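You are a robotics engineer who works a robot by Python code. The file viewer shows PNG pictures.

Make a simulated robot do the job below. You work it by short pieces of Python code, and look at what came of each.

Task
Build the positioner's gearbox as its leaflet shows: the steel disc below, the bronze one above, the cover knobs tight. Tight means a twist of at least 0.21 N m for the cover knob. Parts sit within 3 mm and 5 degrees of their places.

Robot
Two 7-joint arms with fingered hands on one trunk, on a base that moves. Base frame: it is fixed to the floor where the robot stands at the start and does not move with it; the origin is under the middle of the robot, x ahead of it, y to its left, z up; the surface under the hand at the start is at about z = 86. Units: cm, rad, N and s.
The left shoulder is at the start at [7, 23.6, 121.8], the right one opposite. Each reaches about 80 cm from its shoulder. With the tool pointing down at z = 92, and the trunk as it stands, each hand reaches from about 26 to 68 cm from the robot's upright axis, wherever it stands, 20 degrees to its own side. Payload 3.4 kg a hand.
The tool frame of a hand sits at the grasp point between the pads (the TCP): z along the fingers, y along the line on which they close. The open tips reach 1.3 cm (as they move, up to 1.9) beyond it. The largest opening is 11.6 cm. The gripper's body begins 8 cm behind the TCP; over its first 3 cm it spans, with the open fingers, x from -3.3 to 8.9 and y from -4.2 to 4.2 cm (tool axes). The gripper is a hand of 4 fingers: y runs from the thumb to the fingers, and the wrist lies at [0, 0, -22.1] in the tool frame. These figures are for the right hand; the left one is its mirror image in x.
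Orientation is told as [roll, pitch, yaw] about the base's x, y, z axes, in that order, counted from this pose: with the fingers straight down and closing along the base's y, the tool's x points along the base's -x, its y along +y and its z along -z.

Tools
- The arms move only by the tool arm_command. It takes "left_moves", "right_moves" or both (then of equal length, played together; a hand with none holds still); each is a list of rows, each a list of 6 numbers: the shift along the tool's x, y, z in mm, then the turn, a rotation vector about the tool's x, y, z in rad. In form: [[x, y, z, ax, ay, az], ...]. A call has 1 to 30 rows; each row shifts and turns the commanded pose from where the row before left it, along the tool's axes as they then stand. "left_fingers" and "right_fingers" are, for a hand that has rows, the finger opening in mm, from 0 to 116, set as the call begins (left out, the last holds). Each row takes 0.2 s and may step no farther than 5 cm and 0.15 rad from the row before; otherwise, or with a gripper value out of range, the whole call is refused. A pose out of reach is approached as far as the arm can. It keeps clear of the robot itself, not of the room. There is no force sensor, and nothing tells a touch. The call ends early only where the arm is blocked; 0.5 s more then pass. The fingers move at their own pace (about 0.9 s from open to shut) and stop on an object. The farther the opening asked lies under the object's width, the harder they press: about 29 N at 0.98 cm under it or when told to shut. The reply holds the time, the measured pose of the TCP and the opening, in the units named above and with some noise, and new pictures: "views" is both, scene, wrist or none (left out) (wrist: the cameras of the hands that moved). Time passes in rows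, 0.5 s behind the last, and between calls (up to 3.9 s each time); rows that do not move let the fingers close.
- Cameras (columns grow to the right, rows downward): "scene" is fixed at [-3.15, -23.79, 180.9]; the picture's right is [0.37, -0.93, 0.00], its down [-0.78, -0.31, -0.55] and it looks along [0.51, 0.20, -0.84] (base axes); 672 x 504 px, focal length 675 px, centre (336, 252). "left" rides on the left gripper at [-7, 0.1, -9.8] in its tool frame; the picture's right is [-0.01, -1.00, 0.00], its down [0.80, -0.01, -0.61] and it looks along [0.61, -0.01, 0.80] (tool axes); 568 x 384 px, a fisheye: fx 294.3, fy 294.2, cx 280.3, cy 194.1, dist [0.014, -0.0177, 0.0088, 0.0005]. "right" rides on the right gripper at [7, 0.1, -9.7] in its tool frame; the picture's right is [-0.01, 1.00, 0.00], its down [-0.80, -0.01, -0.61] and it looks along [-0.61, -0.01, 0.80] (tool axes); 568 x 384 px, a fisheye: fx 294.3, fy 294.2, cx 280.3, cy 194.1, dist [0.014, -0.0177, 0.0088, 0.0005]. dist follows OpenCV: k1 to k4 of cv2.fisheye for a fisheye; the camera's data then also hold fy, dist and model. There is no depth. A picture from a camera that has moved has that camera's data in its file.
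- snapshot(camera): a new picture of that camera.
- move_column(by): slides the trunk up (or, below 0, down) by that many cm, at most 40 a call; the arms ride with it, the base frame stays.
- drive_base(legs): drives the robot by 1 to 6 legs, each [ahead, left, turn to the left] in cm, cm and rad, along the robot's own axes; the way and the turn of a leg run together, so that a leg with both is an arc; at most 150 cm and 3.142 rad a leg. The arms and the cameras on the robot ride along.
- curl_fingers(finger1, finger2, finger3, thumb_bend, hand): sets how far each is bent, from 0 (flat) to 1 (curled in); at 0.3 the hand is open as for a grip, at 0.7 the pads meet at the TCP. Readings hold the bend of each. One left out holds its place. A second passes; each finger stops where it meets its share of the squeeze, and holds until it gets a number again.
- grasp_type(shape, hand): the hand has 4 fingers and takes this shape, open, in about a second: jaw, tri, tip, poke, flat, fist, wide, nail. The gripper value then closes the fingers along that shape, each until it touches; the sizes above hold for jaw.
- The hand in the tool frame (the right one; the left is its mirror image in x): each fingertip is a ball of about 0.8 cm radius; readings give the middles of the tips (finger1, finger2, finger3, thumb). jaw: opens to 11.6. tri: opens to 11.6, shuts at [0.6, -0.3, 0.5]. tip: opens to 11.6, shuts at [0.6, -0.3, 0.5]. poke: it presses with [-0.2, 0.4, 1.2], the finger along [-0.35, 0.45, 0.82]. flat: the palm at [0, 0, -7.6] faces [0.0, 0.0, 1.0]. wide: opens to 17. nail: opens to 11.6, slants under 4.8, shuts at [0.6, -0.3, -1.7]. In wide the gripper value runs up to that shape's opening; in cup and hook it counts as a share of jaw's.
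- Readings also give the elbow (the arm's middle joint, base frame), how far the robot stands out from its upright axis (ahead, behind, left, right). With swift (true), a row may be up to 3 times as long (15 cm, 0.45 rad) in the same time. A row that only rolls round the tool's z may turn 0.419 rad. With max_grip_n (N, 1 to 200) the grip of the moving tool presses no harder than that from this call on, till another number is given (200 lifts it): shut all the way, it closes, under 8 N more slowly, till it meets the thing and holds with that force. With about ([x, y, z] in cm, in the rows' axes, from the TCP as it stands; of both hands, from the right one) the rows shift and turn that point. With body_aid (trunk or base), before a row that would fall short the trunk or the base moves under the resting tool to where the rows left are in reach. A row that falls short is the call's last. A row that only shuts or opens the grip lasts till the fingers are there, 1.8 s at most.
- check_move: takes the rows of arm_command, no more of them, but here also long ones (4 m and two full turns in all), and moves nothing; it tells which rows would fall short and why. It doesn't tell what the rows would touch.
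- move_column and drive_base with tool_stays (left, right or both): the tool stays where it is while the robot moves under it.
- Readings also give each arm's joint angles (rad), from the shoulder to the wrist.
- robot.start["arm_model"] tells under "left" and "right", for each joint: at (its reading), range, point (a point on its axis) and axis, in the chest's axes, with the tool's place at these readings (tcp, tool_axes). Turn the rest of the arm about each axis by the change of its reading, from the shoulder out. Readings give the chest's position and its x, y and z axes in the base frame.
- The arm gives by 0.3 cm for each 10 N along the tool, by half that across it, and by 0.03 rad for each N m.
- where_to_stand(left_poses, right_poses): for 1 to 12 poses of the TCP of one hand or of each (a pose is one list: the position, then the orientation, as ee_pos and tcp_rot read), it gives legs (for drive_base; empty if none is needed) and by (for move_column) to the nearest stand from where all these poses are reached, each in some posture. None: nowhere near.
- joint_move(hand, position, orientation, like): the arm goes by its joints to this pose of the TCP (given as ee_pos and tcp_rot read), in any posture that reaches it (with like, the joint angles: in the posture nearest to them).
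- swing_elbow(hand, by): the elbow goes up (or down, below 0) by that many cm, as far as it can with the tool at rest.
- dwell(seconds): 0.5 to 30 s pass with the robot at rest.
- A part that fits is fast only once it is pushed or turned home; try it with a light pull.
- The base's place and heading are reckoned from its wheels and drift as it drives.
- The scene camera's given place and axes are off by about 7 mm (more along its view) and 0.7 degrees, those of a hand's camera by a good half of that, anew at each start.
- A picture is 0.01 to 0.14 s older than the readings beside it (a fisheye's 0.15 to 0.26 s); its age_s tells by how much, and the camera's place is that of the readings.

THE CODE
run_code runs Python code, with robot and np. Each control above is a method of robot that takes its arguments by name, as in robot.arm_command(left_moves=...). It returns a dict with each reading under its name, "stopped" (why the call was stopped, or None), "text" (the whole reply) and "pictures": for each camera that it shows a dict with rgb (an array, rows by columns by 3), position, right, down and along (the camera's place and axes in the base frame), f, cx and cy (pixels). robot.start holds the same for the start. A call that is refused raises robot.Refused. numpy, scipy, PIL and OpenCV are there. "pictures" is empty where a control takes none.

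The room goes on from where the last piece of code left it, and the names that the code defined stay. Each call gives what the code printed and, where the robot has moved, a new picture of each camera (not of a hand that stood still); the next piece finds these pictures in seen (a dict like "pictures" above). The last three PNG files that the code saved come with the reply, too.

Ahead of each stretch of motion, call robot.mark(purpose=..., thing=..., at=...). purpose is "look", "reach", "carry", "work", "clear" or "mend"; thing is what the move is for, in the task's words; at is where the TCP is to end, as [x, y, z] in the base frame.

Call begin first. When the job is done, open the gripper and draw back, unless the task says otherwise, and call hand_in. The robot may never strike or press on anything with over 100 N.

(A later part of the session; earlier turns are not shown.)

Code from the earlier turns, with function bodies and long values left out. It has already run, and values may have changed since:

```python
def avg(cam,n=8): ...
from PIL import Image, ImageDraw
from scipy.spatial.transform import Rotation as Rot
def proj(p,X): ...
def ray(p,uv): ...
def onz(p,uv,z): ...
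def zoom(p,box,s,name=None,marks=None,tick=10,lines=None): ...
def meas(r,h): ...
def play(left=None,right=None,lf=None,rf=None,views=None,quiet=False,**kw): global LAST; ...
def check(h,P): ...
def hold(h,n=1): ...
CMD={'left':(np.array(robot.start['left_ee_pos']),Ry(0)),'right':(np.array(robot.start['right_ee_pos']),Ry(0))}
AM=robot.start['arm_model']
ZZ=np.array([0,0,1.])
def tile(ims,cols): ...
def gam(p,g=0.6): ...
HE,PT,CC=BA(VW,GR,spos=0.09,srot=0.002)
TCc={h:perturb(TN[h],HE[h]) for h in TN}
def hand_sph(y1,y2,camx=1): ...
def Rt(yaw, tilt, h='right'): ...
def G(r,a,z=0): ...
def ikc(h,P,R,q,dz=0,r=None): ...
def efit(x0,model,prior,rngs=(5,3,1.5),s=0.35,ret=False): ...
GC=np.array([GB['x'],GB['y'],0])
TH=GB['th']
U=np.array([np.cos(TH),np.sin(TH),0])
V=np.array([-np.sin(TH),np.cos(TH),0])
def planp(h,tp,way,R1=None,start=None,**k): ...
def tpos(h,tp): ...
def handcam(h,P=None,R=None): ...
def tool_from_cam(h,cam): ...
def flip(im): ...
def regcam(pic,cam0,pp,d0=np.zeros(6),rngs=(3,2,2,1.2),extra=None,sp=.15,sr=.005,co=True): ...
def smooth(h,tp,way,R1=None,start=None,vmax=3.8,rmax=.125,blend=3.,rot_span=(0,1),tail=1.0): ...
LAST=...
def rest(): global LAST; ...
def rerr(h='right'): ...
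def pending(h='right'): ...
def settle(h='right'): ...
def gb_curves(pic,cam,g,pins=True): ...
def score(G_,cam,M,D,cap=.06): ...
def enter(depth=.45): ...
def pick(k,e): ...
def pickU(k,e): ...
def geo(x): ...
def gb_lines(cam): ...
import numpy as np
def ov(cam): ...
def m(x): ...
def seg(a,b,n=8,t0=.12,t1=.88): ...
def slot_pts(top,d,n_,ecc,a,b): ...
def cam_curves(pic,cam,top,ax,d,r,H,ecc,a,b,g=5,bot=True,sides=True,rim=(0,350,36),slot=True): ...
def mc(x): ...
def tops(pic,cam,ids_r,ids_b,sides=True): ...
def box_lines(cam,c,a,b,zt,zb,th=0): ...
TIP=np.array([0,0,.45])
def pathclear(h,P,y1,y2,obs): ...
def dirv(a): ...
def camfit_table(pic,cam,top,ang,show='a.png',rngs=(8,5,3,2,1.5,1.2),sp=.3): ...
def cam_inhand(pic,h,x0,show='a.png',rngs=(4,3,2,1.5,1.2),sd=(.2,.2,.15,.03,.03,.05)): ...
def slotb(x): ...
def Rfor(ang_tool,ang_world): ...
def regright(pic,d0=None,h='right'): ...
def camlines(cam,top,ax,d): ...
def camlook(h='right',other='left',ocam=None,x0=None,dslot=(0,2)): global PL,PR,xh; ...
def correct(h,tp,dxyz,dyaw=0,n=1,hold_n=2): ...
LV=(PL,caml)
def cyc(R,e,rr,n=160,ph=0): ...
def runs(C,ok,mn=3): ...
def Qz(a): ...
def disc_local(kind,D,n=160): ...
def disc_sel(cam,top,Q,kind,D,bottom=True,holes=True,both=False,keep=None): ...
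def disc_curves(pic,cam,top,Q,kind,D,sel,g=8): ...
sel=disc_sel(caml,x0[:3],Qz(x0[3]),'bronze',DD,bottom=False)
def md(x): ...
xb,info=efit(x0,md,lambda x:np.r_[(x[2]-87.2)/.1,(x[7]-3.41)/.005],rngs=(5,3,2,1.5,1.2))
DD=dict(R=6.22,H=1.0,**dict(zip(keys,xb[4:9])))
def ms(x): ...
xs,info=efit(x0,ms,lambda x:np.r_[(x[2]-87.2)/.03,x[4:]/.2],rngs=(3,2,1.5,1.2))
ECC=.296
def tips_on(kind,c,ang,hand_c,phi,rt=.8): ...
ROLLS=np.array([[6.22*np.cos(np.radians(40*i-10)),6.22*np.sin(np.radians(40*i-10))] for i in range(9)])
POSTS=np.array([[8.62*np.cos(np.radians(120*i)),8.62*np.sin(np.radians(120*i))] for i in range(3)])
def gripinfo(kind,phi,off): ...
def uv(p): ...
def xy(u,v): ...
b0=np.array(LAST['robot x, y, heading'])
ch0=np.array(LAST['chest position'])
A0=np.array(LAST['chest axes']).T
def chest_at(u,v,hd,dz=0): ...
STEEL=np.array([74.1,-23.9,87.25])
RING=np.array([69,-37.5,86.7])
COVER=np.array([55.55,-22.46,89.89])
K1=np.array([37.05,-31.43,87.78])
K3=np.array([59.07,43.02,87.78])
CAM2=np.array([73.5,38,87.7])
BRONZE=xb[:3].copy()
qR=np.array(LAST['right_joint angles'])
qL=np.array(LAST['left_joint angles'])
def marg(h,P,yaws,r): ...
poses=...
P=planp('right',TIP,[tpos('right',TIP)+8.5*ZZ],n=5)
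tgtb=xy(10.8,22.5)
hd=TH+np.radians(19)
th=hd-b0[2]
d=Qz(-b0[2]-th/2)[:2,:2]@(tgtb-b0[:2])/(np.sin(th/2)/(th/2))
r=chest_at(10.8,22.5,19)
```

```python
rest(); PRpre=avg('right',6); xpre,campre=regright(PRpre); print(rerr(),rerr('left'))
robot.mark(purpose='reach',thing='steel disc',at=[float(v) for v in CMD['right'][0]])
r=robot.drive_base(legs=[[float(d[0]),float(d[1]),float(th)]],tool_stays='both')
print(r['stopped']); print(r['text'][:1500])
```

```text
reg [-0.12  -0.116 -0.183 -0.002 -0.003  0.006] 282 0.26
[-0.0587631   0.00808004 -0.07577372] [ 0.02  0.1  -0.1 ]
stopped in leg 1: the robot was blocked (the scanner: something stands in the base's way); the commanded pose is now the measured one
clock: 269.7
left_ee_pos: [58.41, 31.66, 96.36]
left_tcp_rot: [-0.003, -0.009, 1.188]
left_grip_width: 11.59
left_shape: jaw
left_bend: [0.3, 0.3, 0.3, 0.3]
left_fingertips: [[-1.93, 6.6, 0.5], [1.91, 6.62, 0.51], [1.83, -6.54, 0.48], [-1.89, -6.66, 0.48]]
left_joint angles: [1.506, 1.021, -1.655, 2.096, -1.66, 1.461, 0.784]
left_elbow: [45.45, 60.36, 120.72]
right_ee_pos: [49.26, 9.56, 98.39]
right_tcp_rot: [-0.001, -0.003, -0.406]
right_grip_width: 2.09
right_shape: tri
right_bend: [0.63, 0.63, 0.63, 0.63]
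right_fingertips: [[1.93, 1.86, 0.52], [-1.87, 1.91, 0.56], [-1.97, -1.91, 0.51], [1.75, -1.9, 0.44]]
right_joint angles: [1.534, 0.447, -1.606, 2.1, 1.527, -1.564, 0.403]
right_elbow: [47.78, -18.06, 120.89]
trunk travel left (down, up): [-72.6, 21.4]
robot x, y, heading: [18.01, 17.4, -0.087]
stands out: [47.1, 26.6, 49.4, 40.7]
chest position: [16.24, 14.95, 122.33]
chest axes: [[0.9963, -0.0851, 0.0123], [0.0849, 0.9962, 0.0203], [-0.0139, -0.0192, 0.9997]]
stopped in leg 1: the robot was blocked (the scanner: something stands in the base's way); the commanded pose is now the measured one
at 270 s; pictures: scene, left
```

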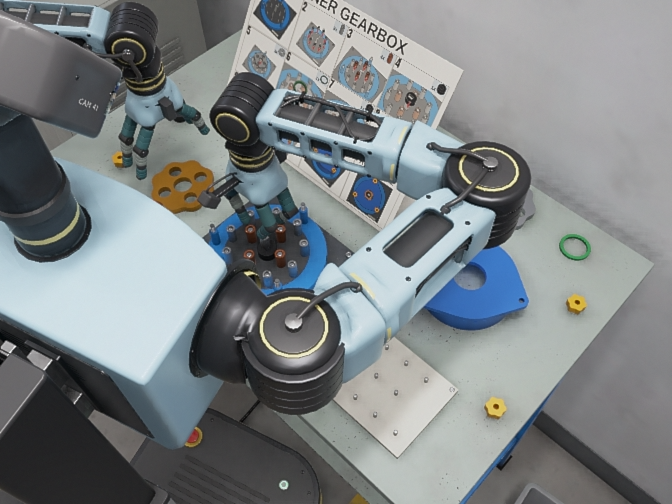

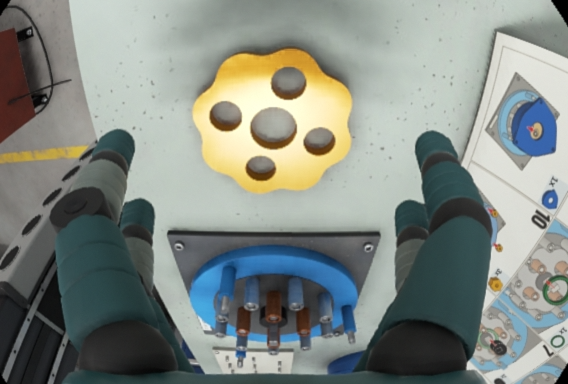

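```python
LAST.update(r) if isinstance(LAST,dict) else None
def readings(n=12):
    out={h:[] for h in('left','right')}
    for i in range(n):
        s=robot.snapshot(camera='scene')
        if 'left_ee_pos' not in s: return None
        for h in out: out[h].append(np.r_[s[h+'_ee_pos'],s[h+'_tcp_rot']])
    return {h:np.array(v) for h,v in out.items()}
rd=readings(); print(rd and {h:(v.mean(0).round(3),v.std(0).round(3)) for h,v in rd.items()})
print(' '.join('%s %.2f'%(n_,marg(h,P_,yw,r)) for h,n_,P_,yw in poses))
print(meas(r,'right'),CMD['right'],CMD['left'][0],meas(r,'left')[0])
PR=avg('right',6); PL=avg('left',6)
print(PR['position'],PRpre['position'])
tile([Image.fromarray(PRpre['rgb']),Image.fromarray(PR['rgb']),Image.fromarray(LV[0]['rgb']),Image.fromarray(PL['rgb'])],2).save('a.png')
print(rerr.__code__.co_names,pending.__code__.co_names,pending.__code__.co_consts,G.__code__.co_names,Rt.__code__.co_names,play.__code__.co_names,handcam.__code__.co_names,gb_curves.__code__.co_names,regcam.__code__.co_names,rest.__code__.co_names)
```

```text
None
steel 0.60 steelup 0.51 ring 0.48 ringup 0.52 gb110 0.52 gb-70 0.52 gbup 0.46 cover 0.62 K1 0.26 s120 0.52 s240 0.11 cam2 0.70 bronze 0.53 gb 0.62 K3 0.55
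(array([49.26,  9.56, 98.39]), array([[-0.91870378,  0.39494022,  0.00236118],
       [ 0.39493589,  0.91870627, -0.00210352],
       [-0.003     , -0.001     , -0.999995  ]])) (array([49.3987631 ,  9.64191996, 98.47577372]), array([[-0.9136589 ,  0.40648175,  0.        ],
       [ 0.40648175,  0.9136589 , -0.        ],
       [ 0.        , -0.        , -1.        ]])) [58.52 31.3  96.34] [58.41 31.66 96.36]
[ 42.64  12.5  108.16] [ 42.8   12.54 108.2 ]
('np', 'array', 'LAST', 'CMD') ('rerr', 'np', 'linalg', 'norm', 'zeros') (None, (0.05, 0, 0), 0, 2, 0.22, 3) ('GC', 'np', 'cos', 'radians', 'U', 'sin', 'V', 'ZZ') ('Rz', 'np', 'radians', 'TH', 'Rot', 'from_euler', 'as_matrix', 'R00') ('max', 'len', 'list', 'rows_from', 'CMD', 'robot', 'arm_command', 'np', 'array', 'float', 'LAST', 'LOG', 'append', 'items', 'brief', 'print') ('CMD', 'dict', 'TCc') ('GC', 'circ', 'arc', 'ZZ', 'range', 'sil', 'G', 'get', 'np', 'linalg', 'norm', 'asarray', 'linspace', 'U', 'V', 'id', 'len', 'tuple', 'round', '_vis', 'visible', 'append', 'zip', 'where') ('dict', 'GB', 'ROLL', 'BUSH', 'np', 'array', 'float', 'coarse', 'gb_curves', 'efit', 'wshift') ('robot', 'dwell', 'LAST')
at 270 s; pictures: a.png
```

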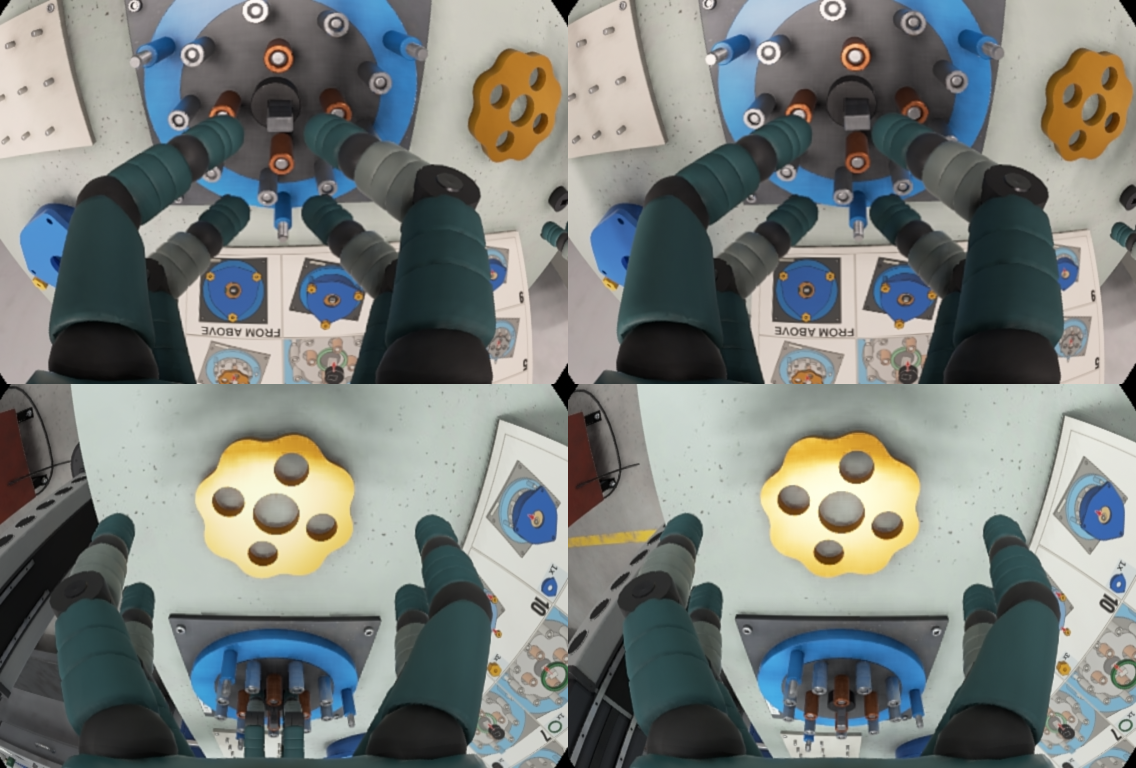

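```python
for h in('left','right'): CMD[h]=meas(r,h)
cam0=handcam('right'); pp=tpos('right',TIP)
M0=None
best=None
for dv in (0,-.15,-.3,-.45):
    d0=np.r_[dv*V+[0,0,-.1],0,0,0]; x,info,cam=regcam(PR,cam0,pp,d0,sp=.3,sr=.008); print(x.round(3),info['n'],round(info['med'],2))
    if best is None or info['n']>best[1]['n']: best=(x,info,cam)
xR,_,camR_=best
cam0l=handcam('left'); ppl=tpos('left',TIP); best=None
for du in (0,-.2,.2):
  for dv in (0,-.3):
    d0=np.r_[du*U+dv*V,0,0,0]; x,info,cam=regcam(PL,cam0l,GC+90*ZZ,d0,sp=.3,sr=.008)
    print(x.round(3),info['n'],round(info['med'],2))
    if best is None or info['n']>best[1]['n']: best=(x,info,cam)
xL,_,camL_=best
tile([flip(zoom(PR,(100,0,460,260),2.6,lines=gb_lines(camR_))),flip(zoom(PL,(170,214,390,374),4.25,lines=gb_lines(camL_)+[proj(camL_,m_[2]) for m_ in disc_curves(PL,camL_,BRONZE,Qz(xb[3]),'bronze',DD,sel)]))],2).save('a.png')
zoom(PL,(185,40,365,205),5,lines=[proj(camL_,m_[2]) for m_ in disc_curves(PL,camL_,BRONZE,Qz(xb[3]),'bronze',DD,sel)]).save('b.png')
```

```text
[-0.099 -0.54  -0.107 -0.    -0.001 -0.009] 271 0.27
[-0.099 -0.54  -0.106 -0.    -0.001 -0.009] 270 0.27
[-0.099 -0.541 -0.106 -0.    -0.001 -0.009] 270 0.27
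[-0.099 -0.541 -0.107 -0.    -0.001 -0.009] 270 0.27
[-0.088 -0.513 -0.253  0.013 -0.005 -0.009] 348 0.17
[-0.089 -0.514 -0.255  0.013 -0.005 -0.009] 347 0.17
[-0.088 -0.514 -0.254  0.013 -0.005 -0.009] 348 0.17
[-0.089 -0.515 -0.255  0.013 -0.005 -0.009] 348 0.17
[-0.088 -0.513 -0.254  0.013 -0.005 -0.009] 348 0.17
[-0.088 -0.513 -0.254  0.013 -0.005 -0.009] 348 0.17
at 270 s; pictures: a.png, b.png
```

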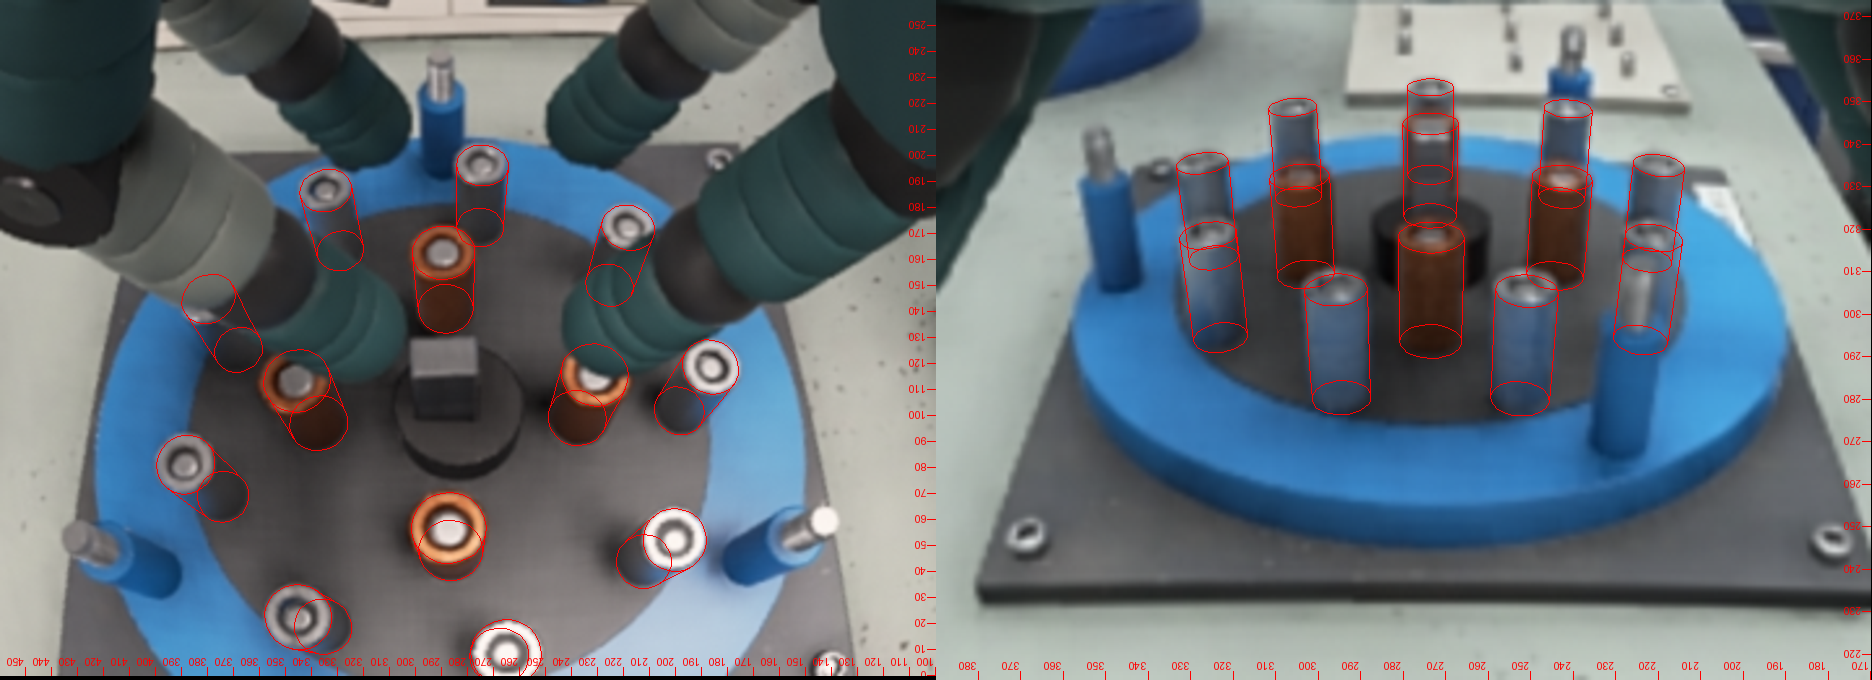

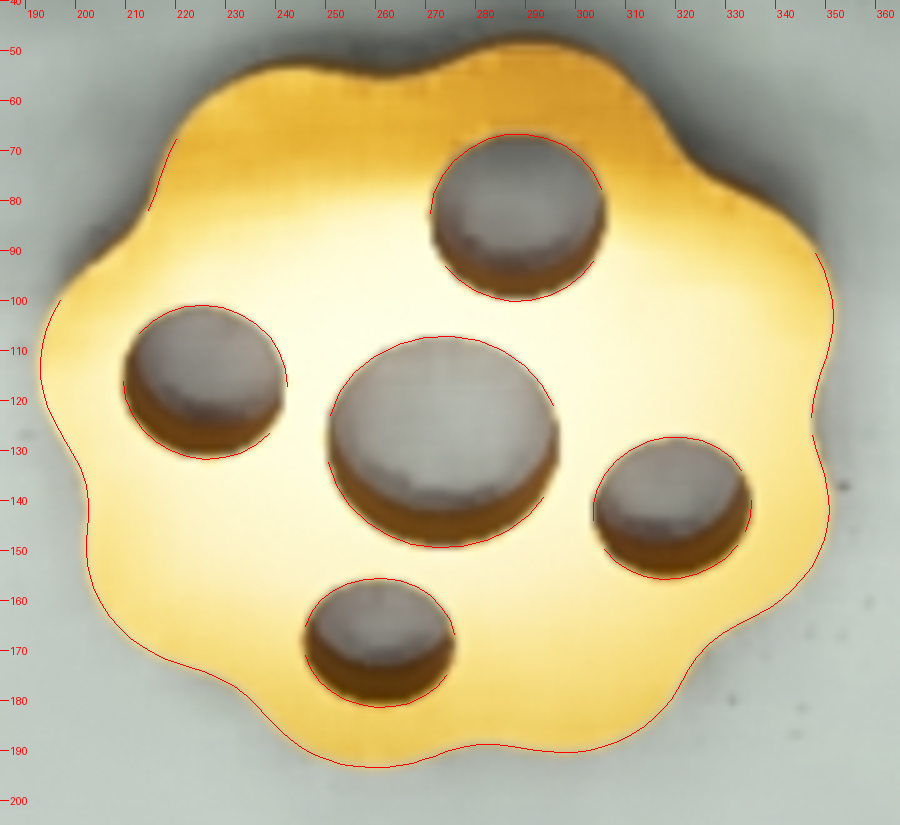

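```python
WQ=Qz(-.009); WT=np.array([-.08,-.52,-.11]); GC0=GC.copy()
_meas=meas
def toW(P,R): return WQ@(P-GC0)+GC0+WT,WQ@R
def fromW(P): return WQ.T@(np.asarray(P)-WT-GC0)+GC0
def meas(r,h): return toW(*_meas(r,h))
def rerr(h='right'): return meas(LAST,h)[0]-CMD[h][0]
def pending(h='right'):
    e=rerr(h).copy(); e[2]=0; return e if np.linalg.norm(e)>.22 else np.zeros(3)
def brief(r,hs=('right',)):
    for h in hs:
        P,R=meas(r,h); print(h,'t=%.1f'%r['clock'],'pos',P.round(2),'err',(P-CMD[h][0]).round(2),np.degrees(Rot.from_matrix(R@CMD[h][1].T).as_rotvec()).round(2),'w',r[h+'_grip_width'],'stopped',r['stopped'])
        print('   tips',r[h+'_fingertips'],'q',r[h+'_joint angles'])
def mark(purpose,thing,P): robot.mark(purpose=purpose,thing=thing,at=[round(float(v),1) for v in fromW(P)])
for h in('left','right'): CMD[h]=meas(r,h)
OFF=np.array([.05,-.02,-.05]); OFFG=OFF.copy(); LCAM=camL_
print('leaflet foot',[uv(onz(CC[0],np.array(p_),86.2)).round(1) for p_ in((455,172),(387,235))],'steel',uv(STEEL))
STEELA=xs[3]
def steel_grip(c,ang,k=1):
    "hand pose for the rim grip: same place relative to the disc as it will have in the gearbox"
    rel=1.1*dirv(np.radians(110))+0; ey=dirv(np.radians(200)); cg=np.array([0,-ECC,0]); rel=rel+(cg@ey)*ey-cg
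    return c+Qz(ang+k*np.pi/2)@rel,Rt(np.degrees(ang-TH)+90*k-70,0)
hc,Rg=steel_grip(STEEL,STEELA); print(hc,Rg.T@(STEEL-hc))
tgt=np.r_[hc[:2],87.5]-OFF; p0=tpos('right',TIP)
P=smooth('right',TIP,[np.r_[xy(55,6),97.],np.r_[tgt[:2],93.5],tgt],Rg,blend=4,rot_span=(0,.7))
print(len(P),check('right',P)); print(np.array([np.r_[uv(p_[0]),p_[0][2]] for p_ in P]).round(1))
```

```text
leaflet foot [array([77.7, 17. ]), array([58.9, 16.8])] steel [77.57686777  6.62190203]
[ 72.72682176 -23.78305462  87.25      ] [-1.37814902  0.          0.        ]
16 every row is in reach
right fingertips at the last pose, as now bent (base frame): [[71.4, -20.5, 87.6], [75.2, -20.8, 87.6], [74.9, -24.6, 87.6], [71.2, -24.3, 87.6]]
[[42.6 26.1 98.2]
 [44.2 23.6 98.1]
 [46.2 20.4 98. ]
 [48.1 17.2 97.9]
 [50.1 14.  97.8]
 [52.1 10.8 97.6]
 [54.2  7.8 97.5]
 [57.5  6.2 97. ]
 [61.1  6.1 96.4]
 [64.9  6.1 95.8]
 [68.5  6.1 95.2]
 [72.2  6.2 94.6]
 [75.4  6.2 92.9]
 [76.2  6.2 90.3]
 [76.2  6.2 88.6]
 [76.2  6.2 88. ]]
at 270 s; pictures: scene
```

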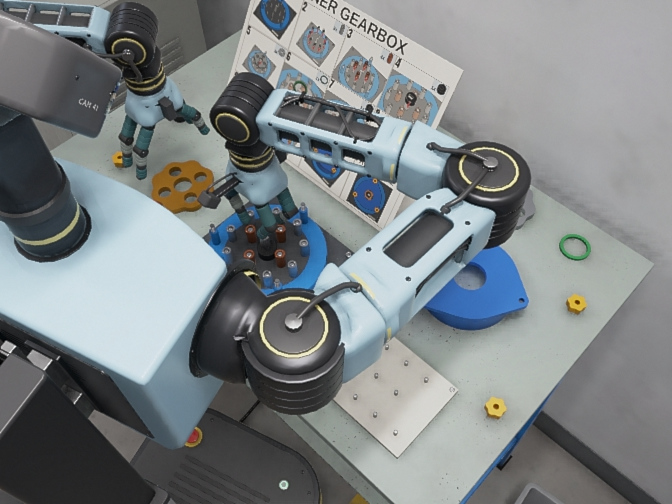

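```python
mark('reach','steel disc',P[-1][0])
r=robot.grasp_type(shape='wide',hand='right'); LAST=r; print(r['right_fingertips'],r['right_grip_width'],r['right_bend'])
play(right=P+[P[-1]],rf=134); rest(); print(rerr().round(2),pending())
PR=avg('right',4)
def discfit(pic,cam,top,ang,kind,show='a.png',rngs=(10,6,4,2.5,1.5,1.2),sp=(.4,.4,.2),g=5,keep=None,box=(60,0,500,300)):
    sel=disc_sel(cam,top,Qz(ang),kind,DD,keep=keep)
    def m(x): return disc_curves(pic,cam,top+x[:3],Qz(ang+x[3]),kind,DD,sel,g=g)
    x,info=efit(np.zeros(4),m,lambda x:np.r_[x[:3]/np.array(sp),x[3]/.03],rngs=rngs)
    if show: flip(zoom(pic,box,3.5,lines=[proj(cam,m_[2]) for m_ in m(x)])).save(show)
    print('disc fit',x.round(3),info['n'],round(info['med'],2)); return top+x[:3],ang+x[3]
camg=handcam('right',*meas(LAST,'right'))
t1,a1=discfit(PR,camg,STEEL,STEELA,'steel')
Pf,Rf=tool_from_cam('right',camg); print('disc top in tool',(Rf.T@(t1-Pf)).round(3),'angle',np.degrees(a1))
```

```text
[[1.95, 9.35, -1.08], [-1.91, 9.26, -1.19], [-1.99, -9.3, -1.17], [1.73, -9.42, -1.33]] 17.0 [0.0, 0.0, 0.0, 0.0]
right t=274.3 pos [ 72.61 -23.71  87.99] err [-0.07  0.05 -0.01] [ 0.05 -0.06  0.05] w 13.15 stopped None
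   tips [[1.94, 7.5, 0.01], [-1.89, 7.48, -0.02], [-1.92, -7.57, 0.03], [1.81, -7.49, 0.02]] q [1.374, 0.637, -1.621, 0.888, 1.534, -1.356, -1.318]
[-0.04  0.06 -0.02] [0. 0. 0.]
disc fit [-0.027  0.157 -0.053  0.002] 243 0.29
disc top in tool [-1.433  0.078  0.787] angle -24.73525439398967
at 275 s; pictures: scene, right, a.png
```

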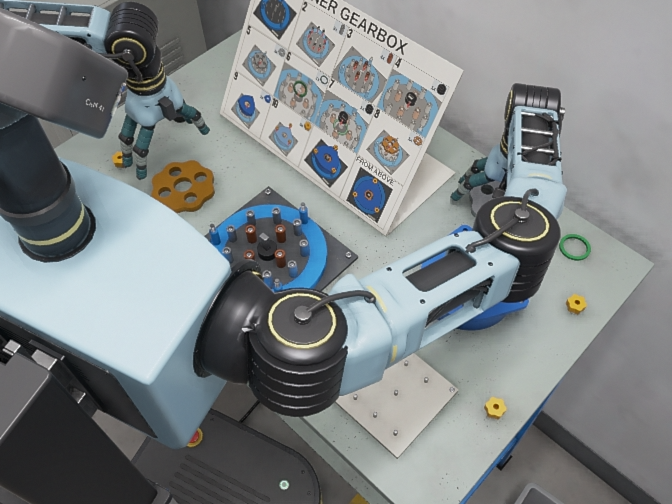

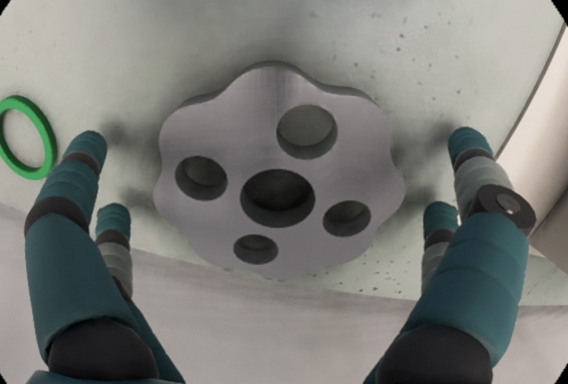

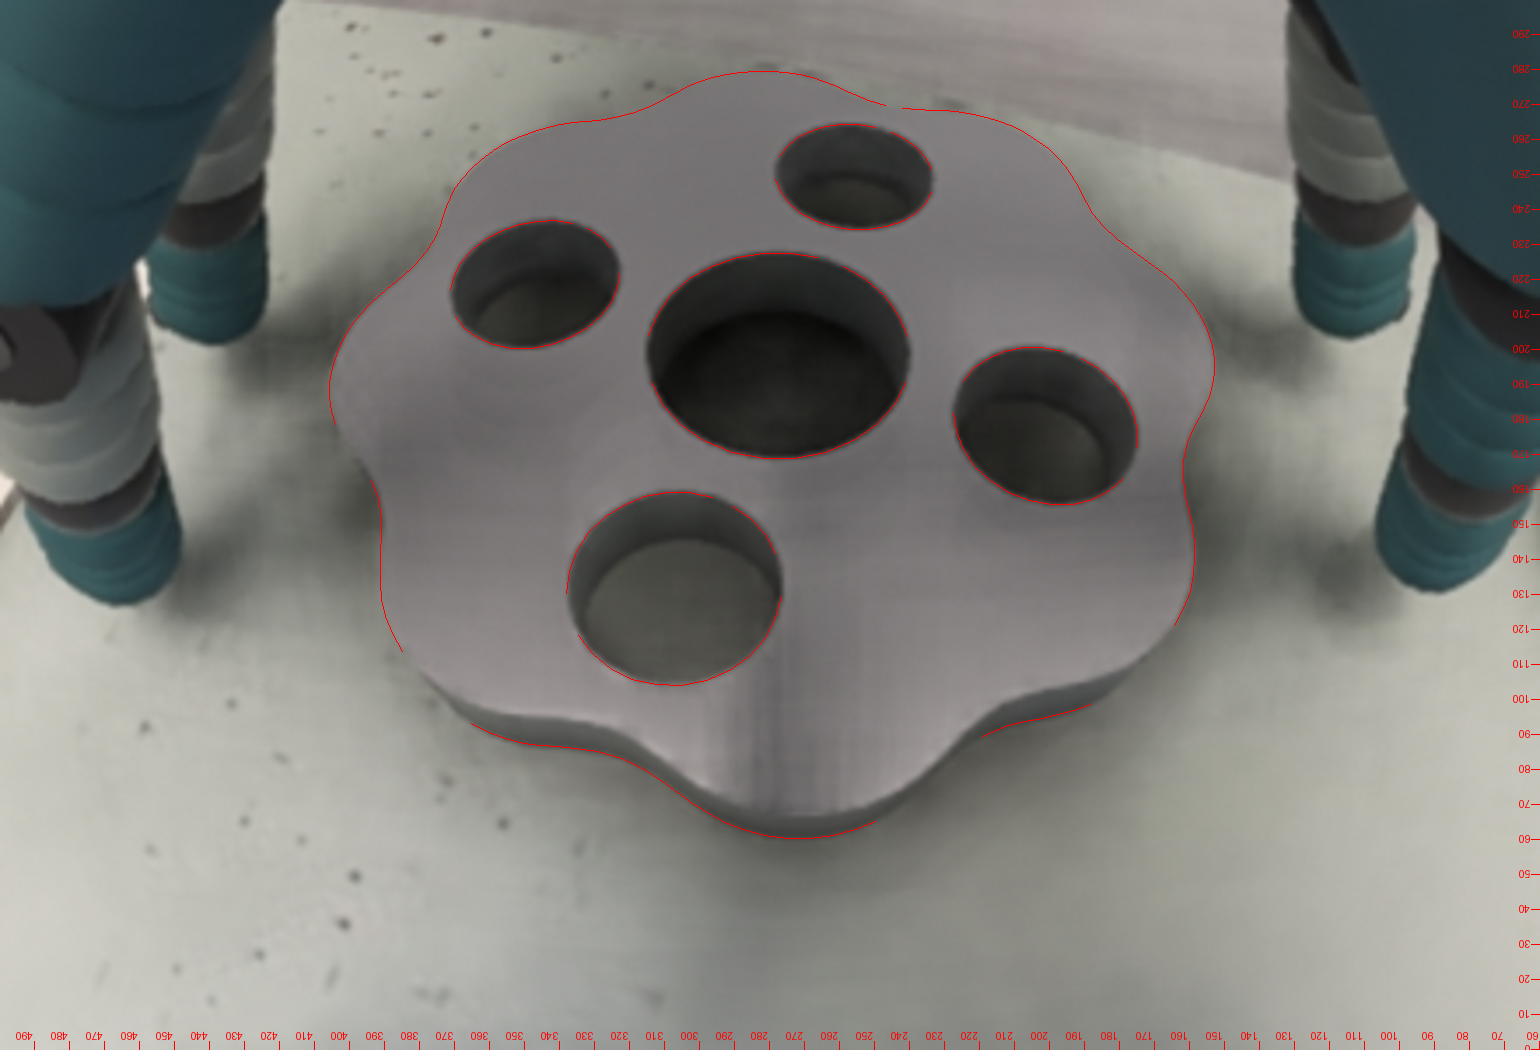

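```python
tc=dict(PR); tc.update({k:TCc['right'][k] for k in('position','right','down','along')})
def onx(cam,uv_,x):
    o=np.asarray(cam['position']); d=ray(cam,np.array(uv_)); d=d[1] if isinstance(d,tuple) else d; return o+d*(x-o[0])/d[0]
def unf(X,Y,box=(60,0,500,300),s=3.5): return (box[2]-X/s-.5,box[3]-Y/s-.5)
for nm,X,Y,x_ in(('tip1',122,548,1.94),('joint1',92,500,1.94),('tip2',212,290,-1.9),('joint2',207,215,-1.9),('tip3',1352,285,-1.9),('joint3',1360,212,-1.9),('thumb',1435,533,1.85),('jointT',1457,488,1.85)):
    print(nm,onx(tc,unf(X,Y),x_).round(2))
a=np.radians(np.linspace(-50,50,14))
def mh(x):
    M=[]; w=t1-camg['position']; a0=np.arctan2(w[1],w[0])
    M.append((PR,camg,t1+np.c_[DD['rc']*np.cos(a+a0),DD['rc']*np.sin(a+a0),0*a-x[0]],'rgb',0,3))
    for k in range(4):
        c=t1+DD['Rh']*dirv(a1+k*np.pi/2); w=c-camg['position']; a0=np.arctan2(w[1],w[0]); M.append((PR,camg,c+np.c_[DD['rh']*np.cos(a+a0),DD['rh']*np.sin(a+a0),0*a-x[0]],'rgb',0,3))
    return M
xH,info=efit(np.array([1.0]),mh,lambda x:(x-1)/1,rngs=(3,2,1.5)); print(xH,info['n'],info['med'])
zoom(dict(PR,rgb=gam(PR,.6)),(160,90,390,280),5,lines=[proj(camg,m_[2]) for m_ in mh(xH)]).save('a.png')
print(hand_sph(6.5,5.3).round(2)[:10],hand_sph(6.5,5.3).shape)
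```

```text
tip1 [1.94 7.55 0.1 ]
joint1 [ 1.94  7.3  -0.99]
tip2 [-1.9   7.55  0.07]
joint2 [-1.9   7.03 -1.3 ]
tip3 [-1.9  -7.77  0.06]
joint3 [-1.9  -7.23 -1.31]
thumb [ 1.85 -7.65  0.22]
jointT [ 1.85 -7.29 -0.84]
[1.17421544] 58 0.2063437392261571
[[ 1.9   6.5   0.45  0.8 ]
 [ 1.9   6.46 -0.08  0.85]
 [ 1.9   6.42 -0.61  0.9 ]
 [ 1.9   6.38 -1.14  0.95]
 [ 1.9   6.34 -1.67  1.  ]
 [ 1.9   6.3  -2.2   1.05]
 [ 1.9   6.26 -2.74  1.1 ]
 [ 1.9   6.22 -3.27  1.15]
 [ 1.9   6.18 -3.8   1.2 ]
 [ 1.9   5.49 -4.66  1.25]] (58, 4)
at 275 s; pictures: a.png
```

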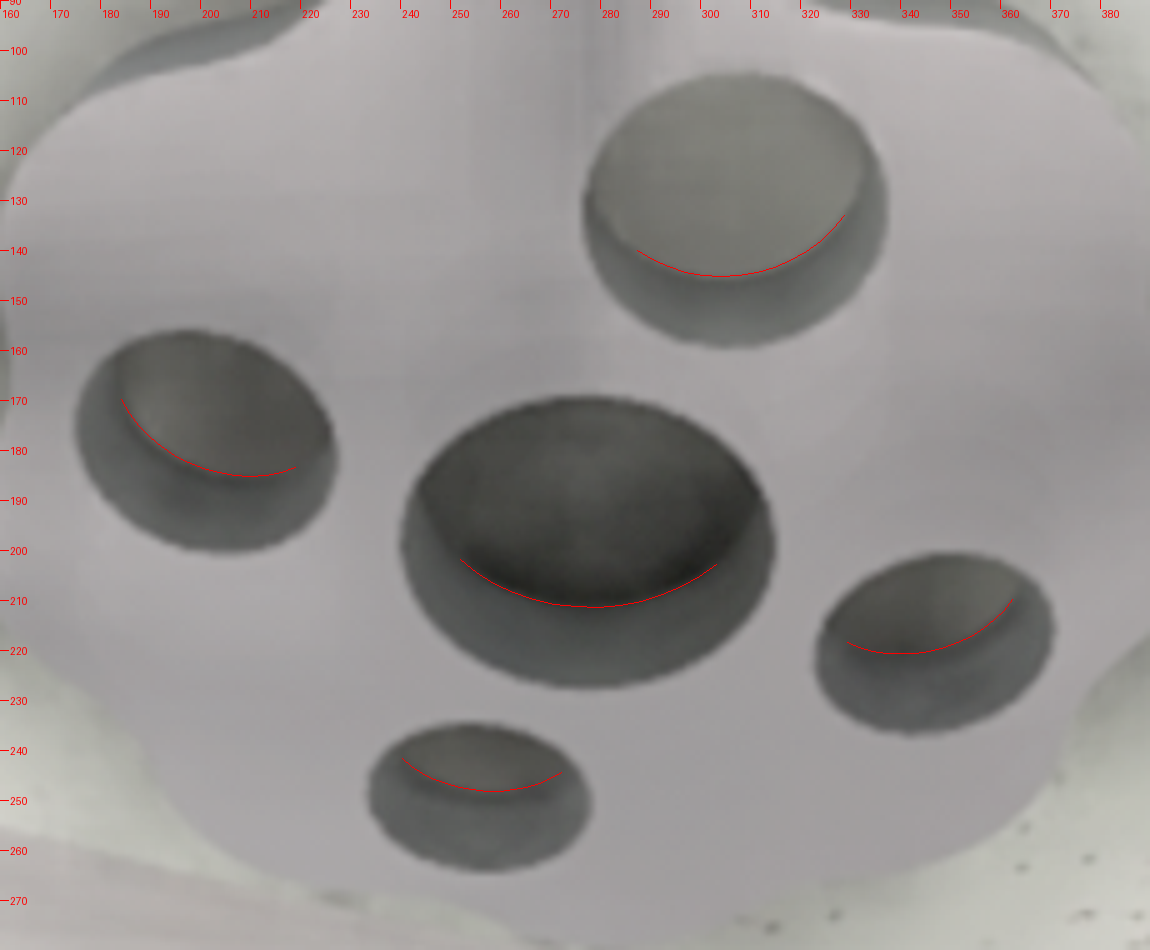

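```python
DD['H']=1.1
R0_=CMD['right'][1]; p1=tpos('right',TIP)+R0_@np.array([-.055,.06,.5])
P=planp('right',TIP,[p1],n=2); mark('reach','steel disc',P[-1][0])
play(right=P+[P[-1]],quiet=True)
play(right=hold('right',3),rf=0,max_grip_n=24); rest()
def tcam(pic,h):
    c=dict(pic); c.update({k:TCc[h][k] for k in('position','right','down','along')}); return c
def disc_inhand(pic,h,kind,x0,show='a.png',rngs=(5,3,2,1.5,1.2),g=5):
    "x: top centre in the tool frame, lean about x and y, hole direction"
    cam=tcam(pic,h); F=np.diag([1.,-1,-1])
    def Q(x): return Rot.from_rotvec([x[3],x[4],0]).as_matrix()@Qz(x[5])@F
    x0=np.array(x0,float); sel=disc_sel(cam,x0[:3],Q(x0),kind,DD)
    def m(x): return disc_curves(pic,cam,x[:3],Q(x),kind,DD,sel,g=g)
    x,info=efit(x0,m,lambda x:(x-x0)/np.array([.3,.3,.3,.03,.03,.05]),rngs=rngs)
    if show: flip(zoom(pic,(60,0,500,300),3.5,lines=[proj(cam,m_[2]) for m_ in m(x)])).save(show)
    print('disc in hand',x[:3].round(3),np.degrees(x[3:]).round(2),info['n'],round(info['med'],2)); return x,Q(x)
PR=avg('right',4); dt=R0_.T@dirv(a1); xd,Qd=disc_inhand(PR,'right','steel',[-1.38,0,.29,0,0,np.arctan2(dt[1],dt[0])]); print(np.degrees(np.arctan2(dt[1],dt[0])))
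```

```text
right t=277.9 pos [ 72.74 -23.61  87.51] err [-0.    0.1   0.01] [-0.07 -0.17 -0.06] w 9.37 stopped None
   tips [[1.94, 4.85, 0.54], [-1.88, 6.26, 0.68], [-1.84, -6.11, 0.58], [1.91, -4.86, 0.5]] q [1.367, 0.632, -1.621, 0.88, 1.531, -1.346, -1.319]
disc in hand [-1.363  0.054  0.431] [   0.06    0.33 -160.19] 220 0.2
-160.13253847154033
at 278 s; pictures: scene, right, a.png
```

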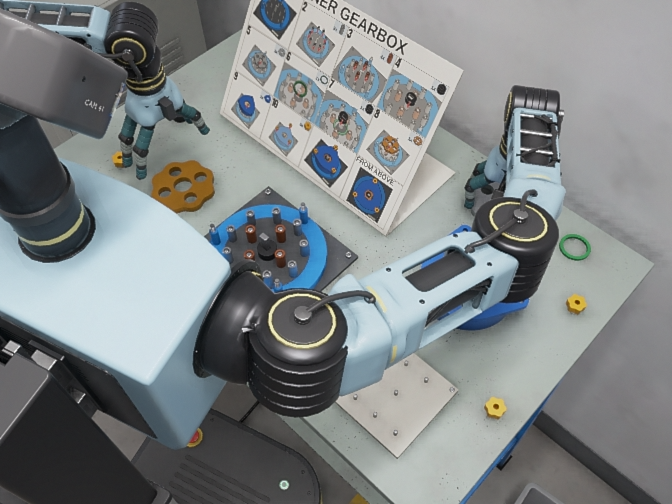

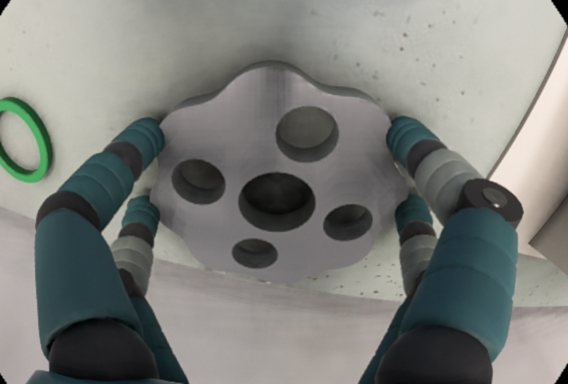

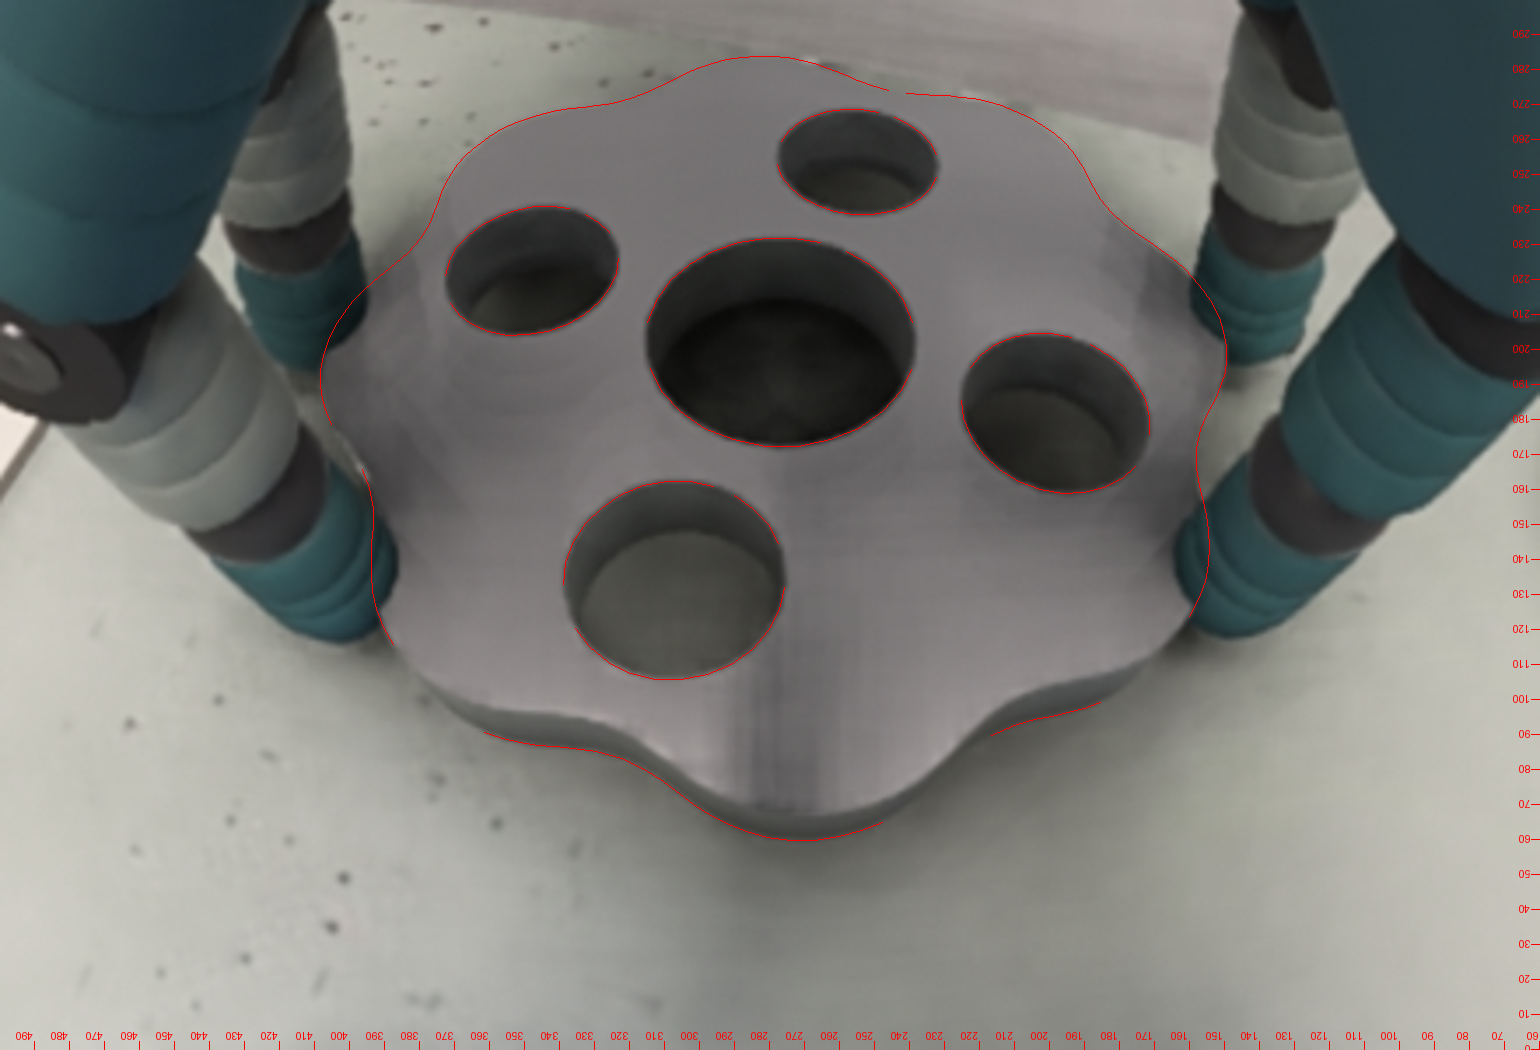

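```python
xd0=xd.copy()
P=planp('right',TIP,[tpos('right',TIP)+1.5*ZZ],n=3); mark('carry','steel disc',np.r_[GC[:2],93.5])
play(right=P+[P[-1]]); rest()
PR=avg('right',4); xd,Qd=disc_inhand(PR,'right','steel',xd)
```

```text
right t=279.6 pos [ 72.83 -23.54  88.93] err [ 0.09  0.17 -0.07] [ 0.07  0.11 -0.06] w 9.35 stopped None
   tips [[1.94, 4.85, 0.54], [-1.88, 6.11, 0.54], [-1.84, -6.11, 0.58], [1.91, -4.86, 0.5]] q [1.391, 0.649, -1.611, 0.916, 1.527, -1.381, -1.302]
disc in hand [-1.378  0.063  0.532] [   0.12    1.9  -160.2 ] 221 0.2
at 280 s; pictures: scene, right, a.png
```

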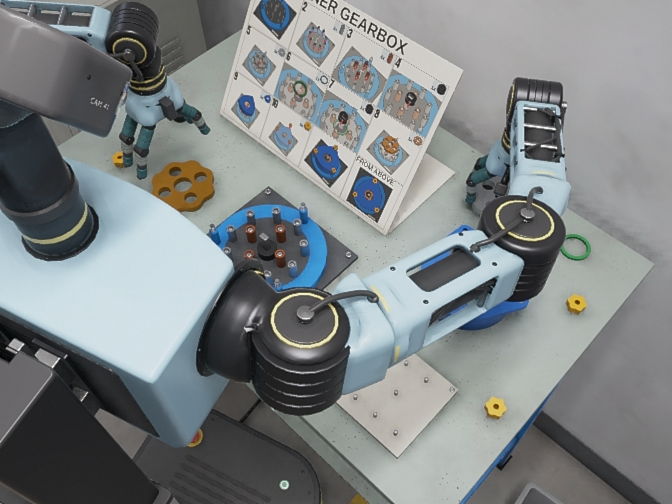

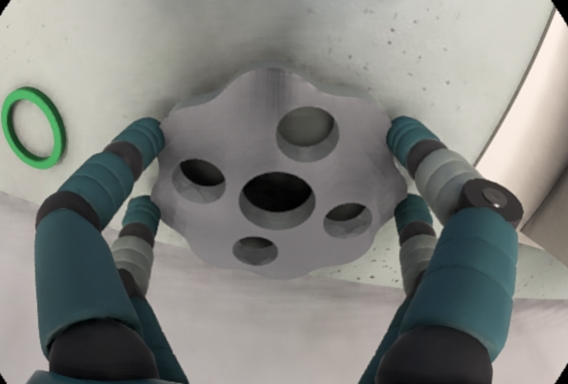

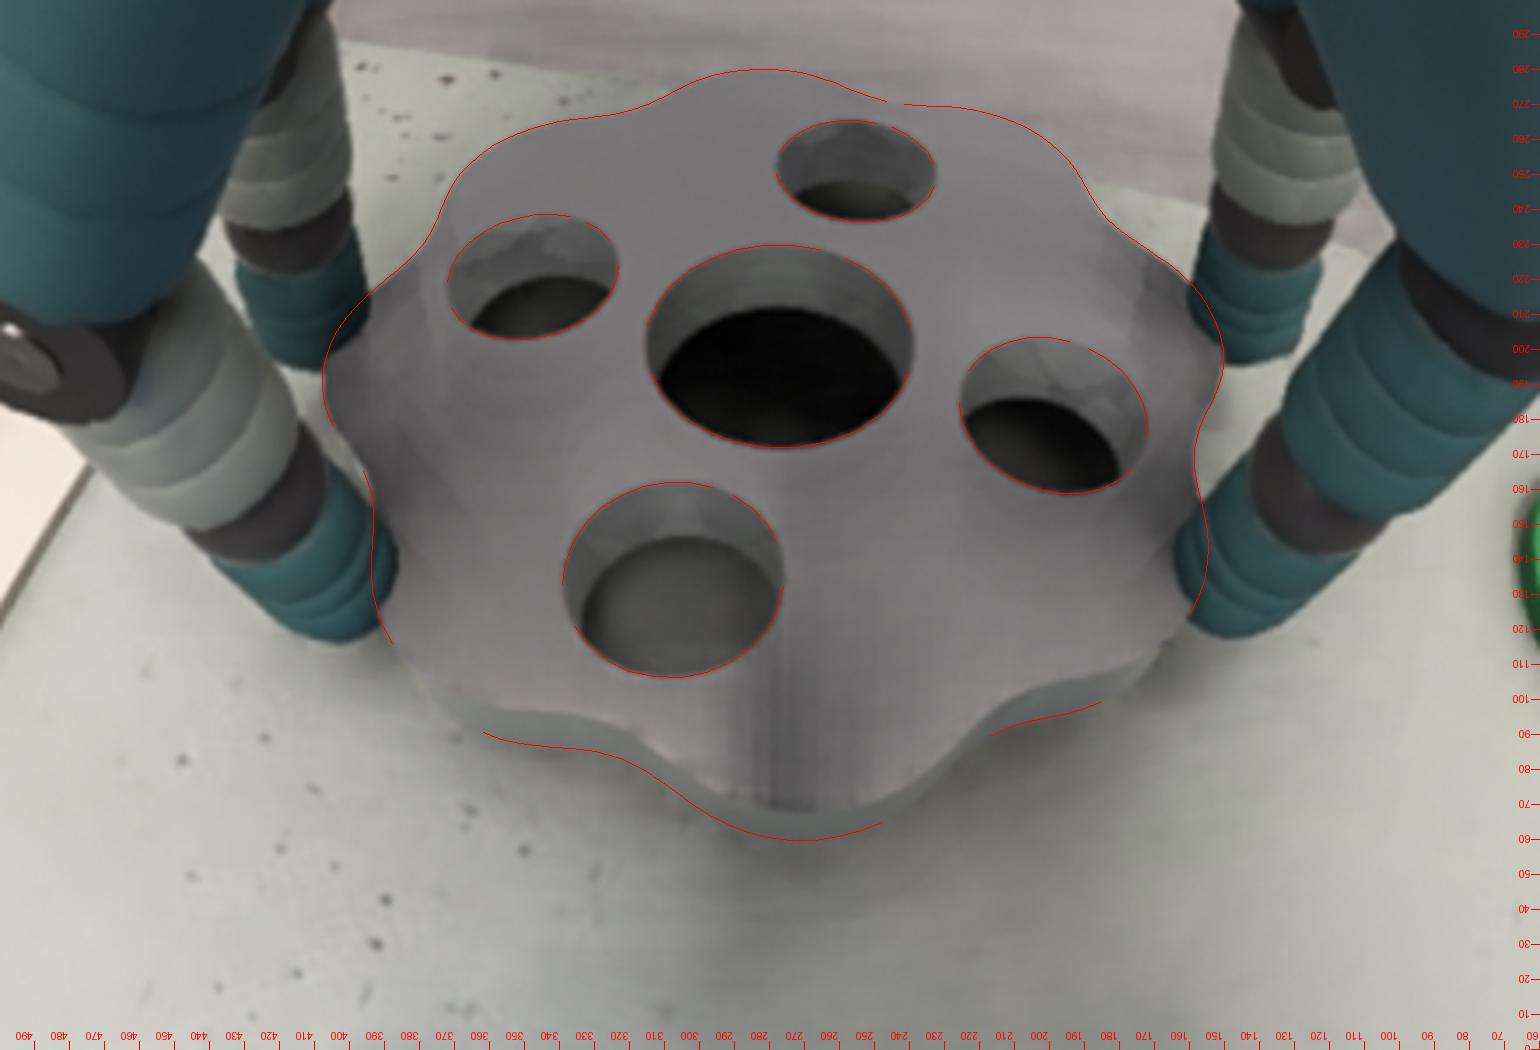

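```python
LAST=robot.dwell(seconds=2); brief(LAST)
PR=avg('right',4); xd1,Qd=disc_inhand(PR,'right','steel',xd)
```

```text
right t=282.1 pos [ 72.86 -23.62  88.84] err [ 0.12  0.09 -0.16] [0.18 0.1  0.05] w 9.35 stopped None
   tips [[1.94, 4.85, 0.54], [-1.93, 6.24, 0.61], [-1.89, -6.12, 0.54], [1.91, -4.86, 0.5]] q [1.389, 0.649, -1.611, 0.916, 1.527, -1.381, -1.304]
disc in hand [-1.385  0.067  0.53 ] [   0.14    1.97 -160.29] 222 0.2
at 282 s; pictures: scene, a.png
```

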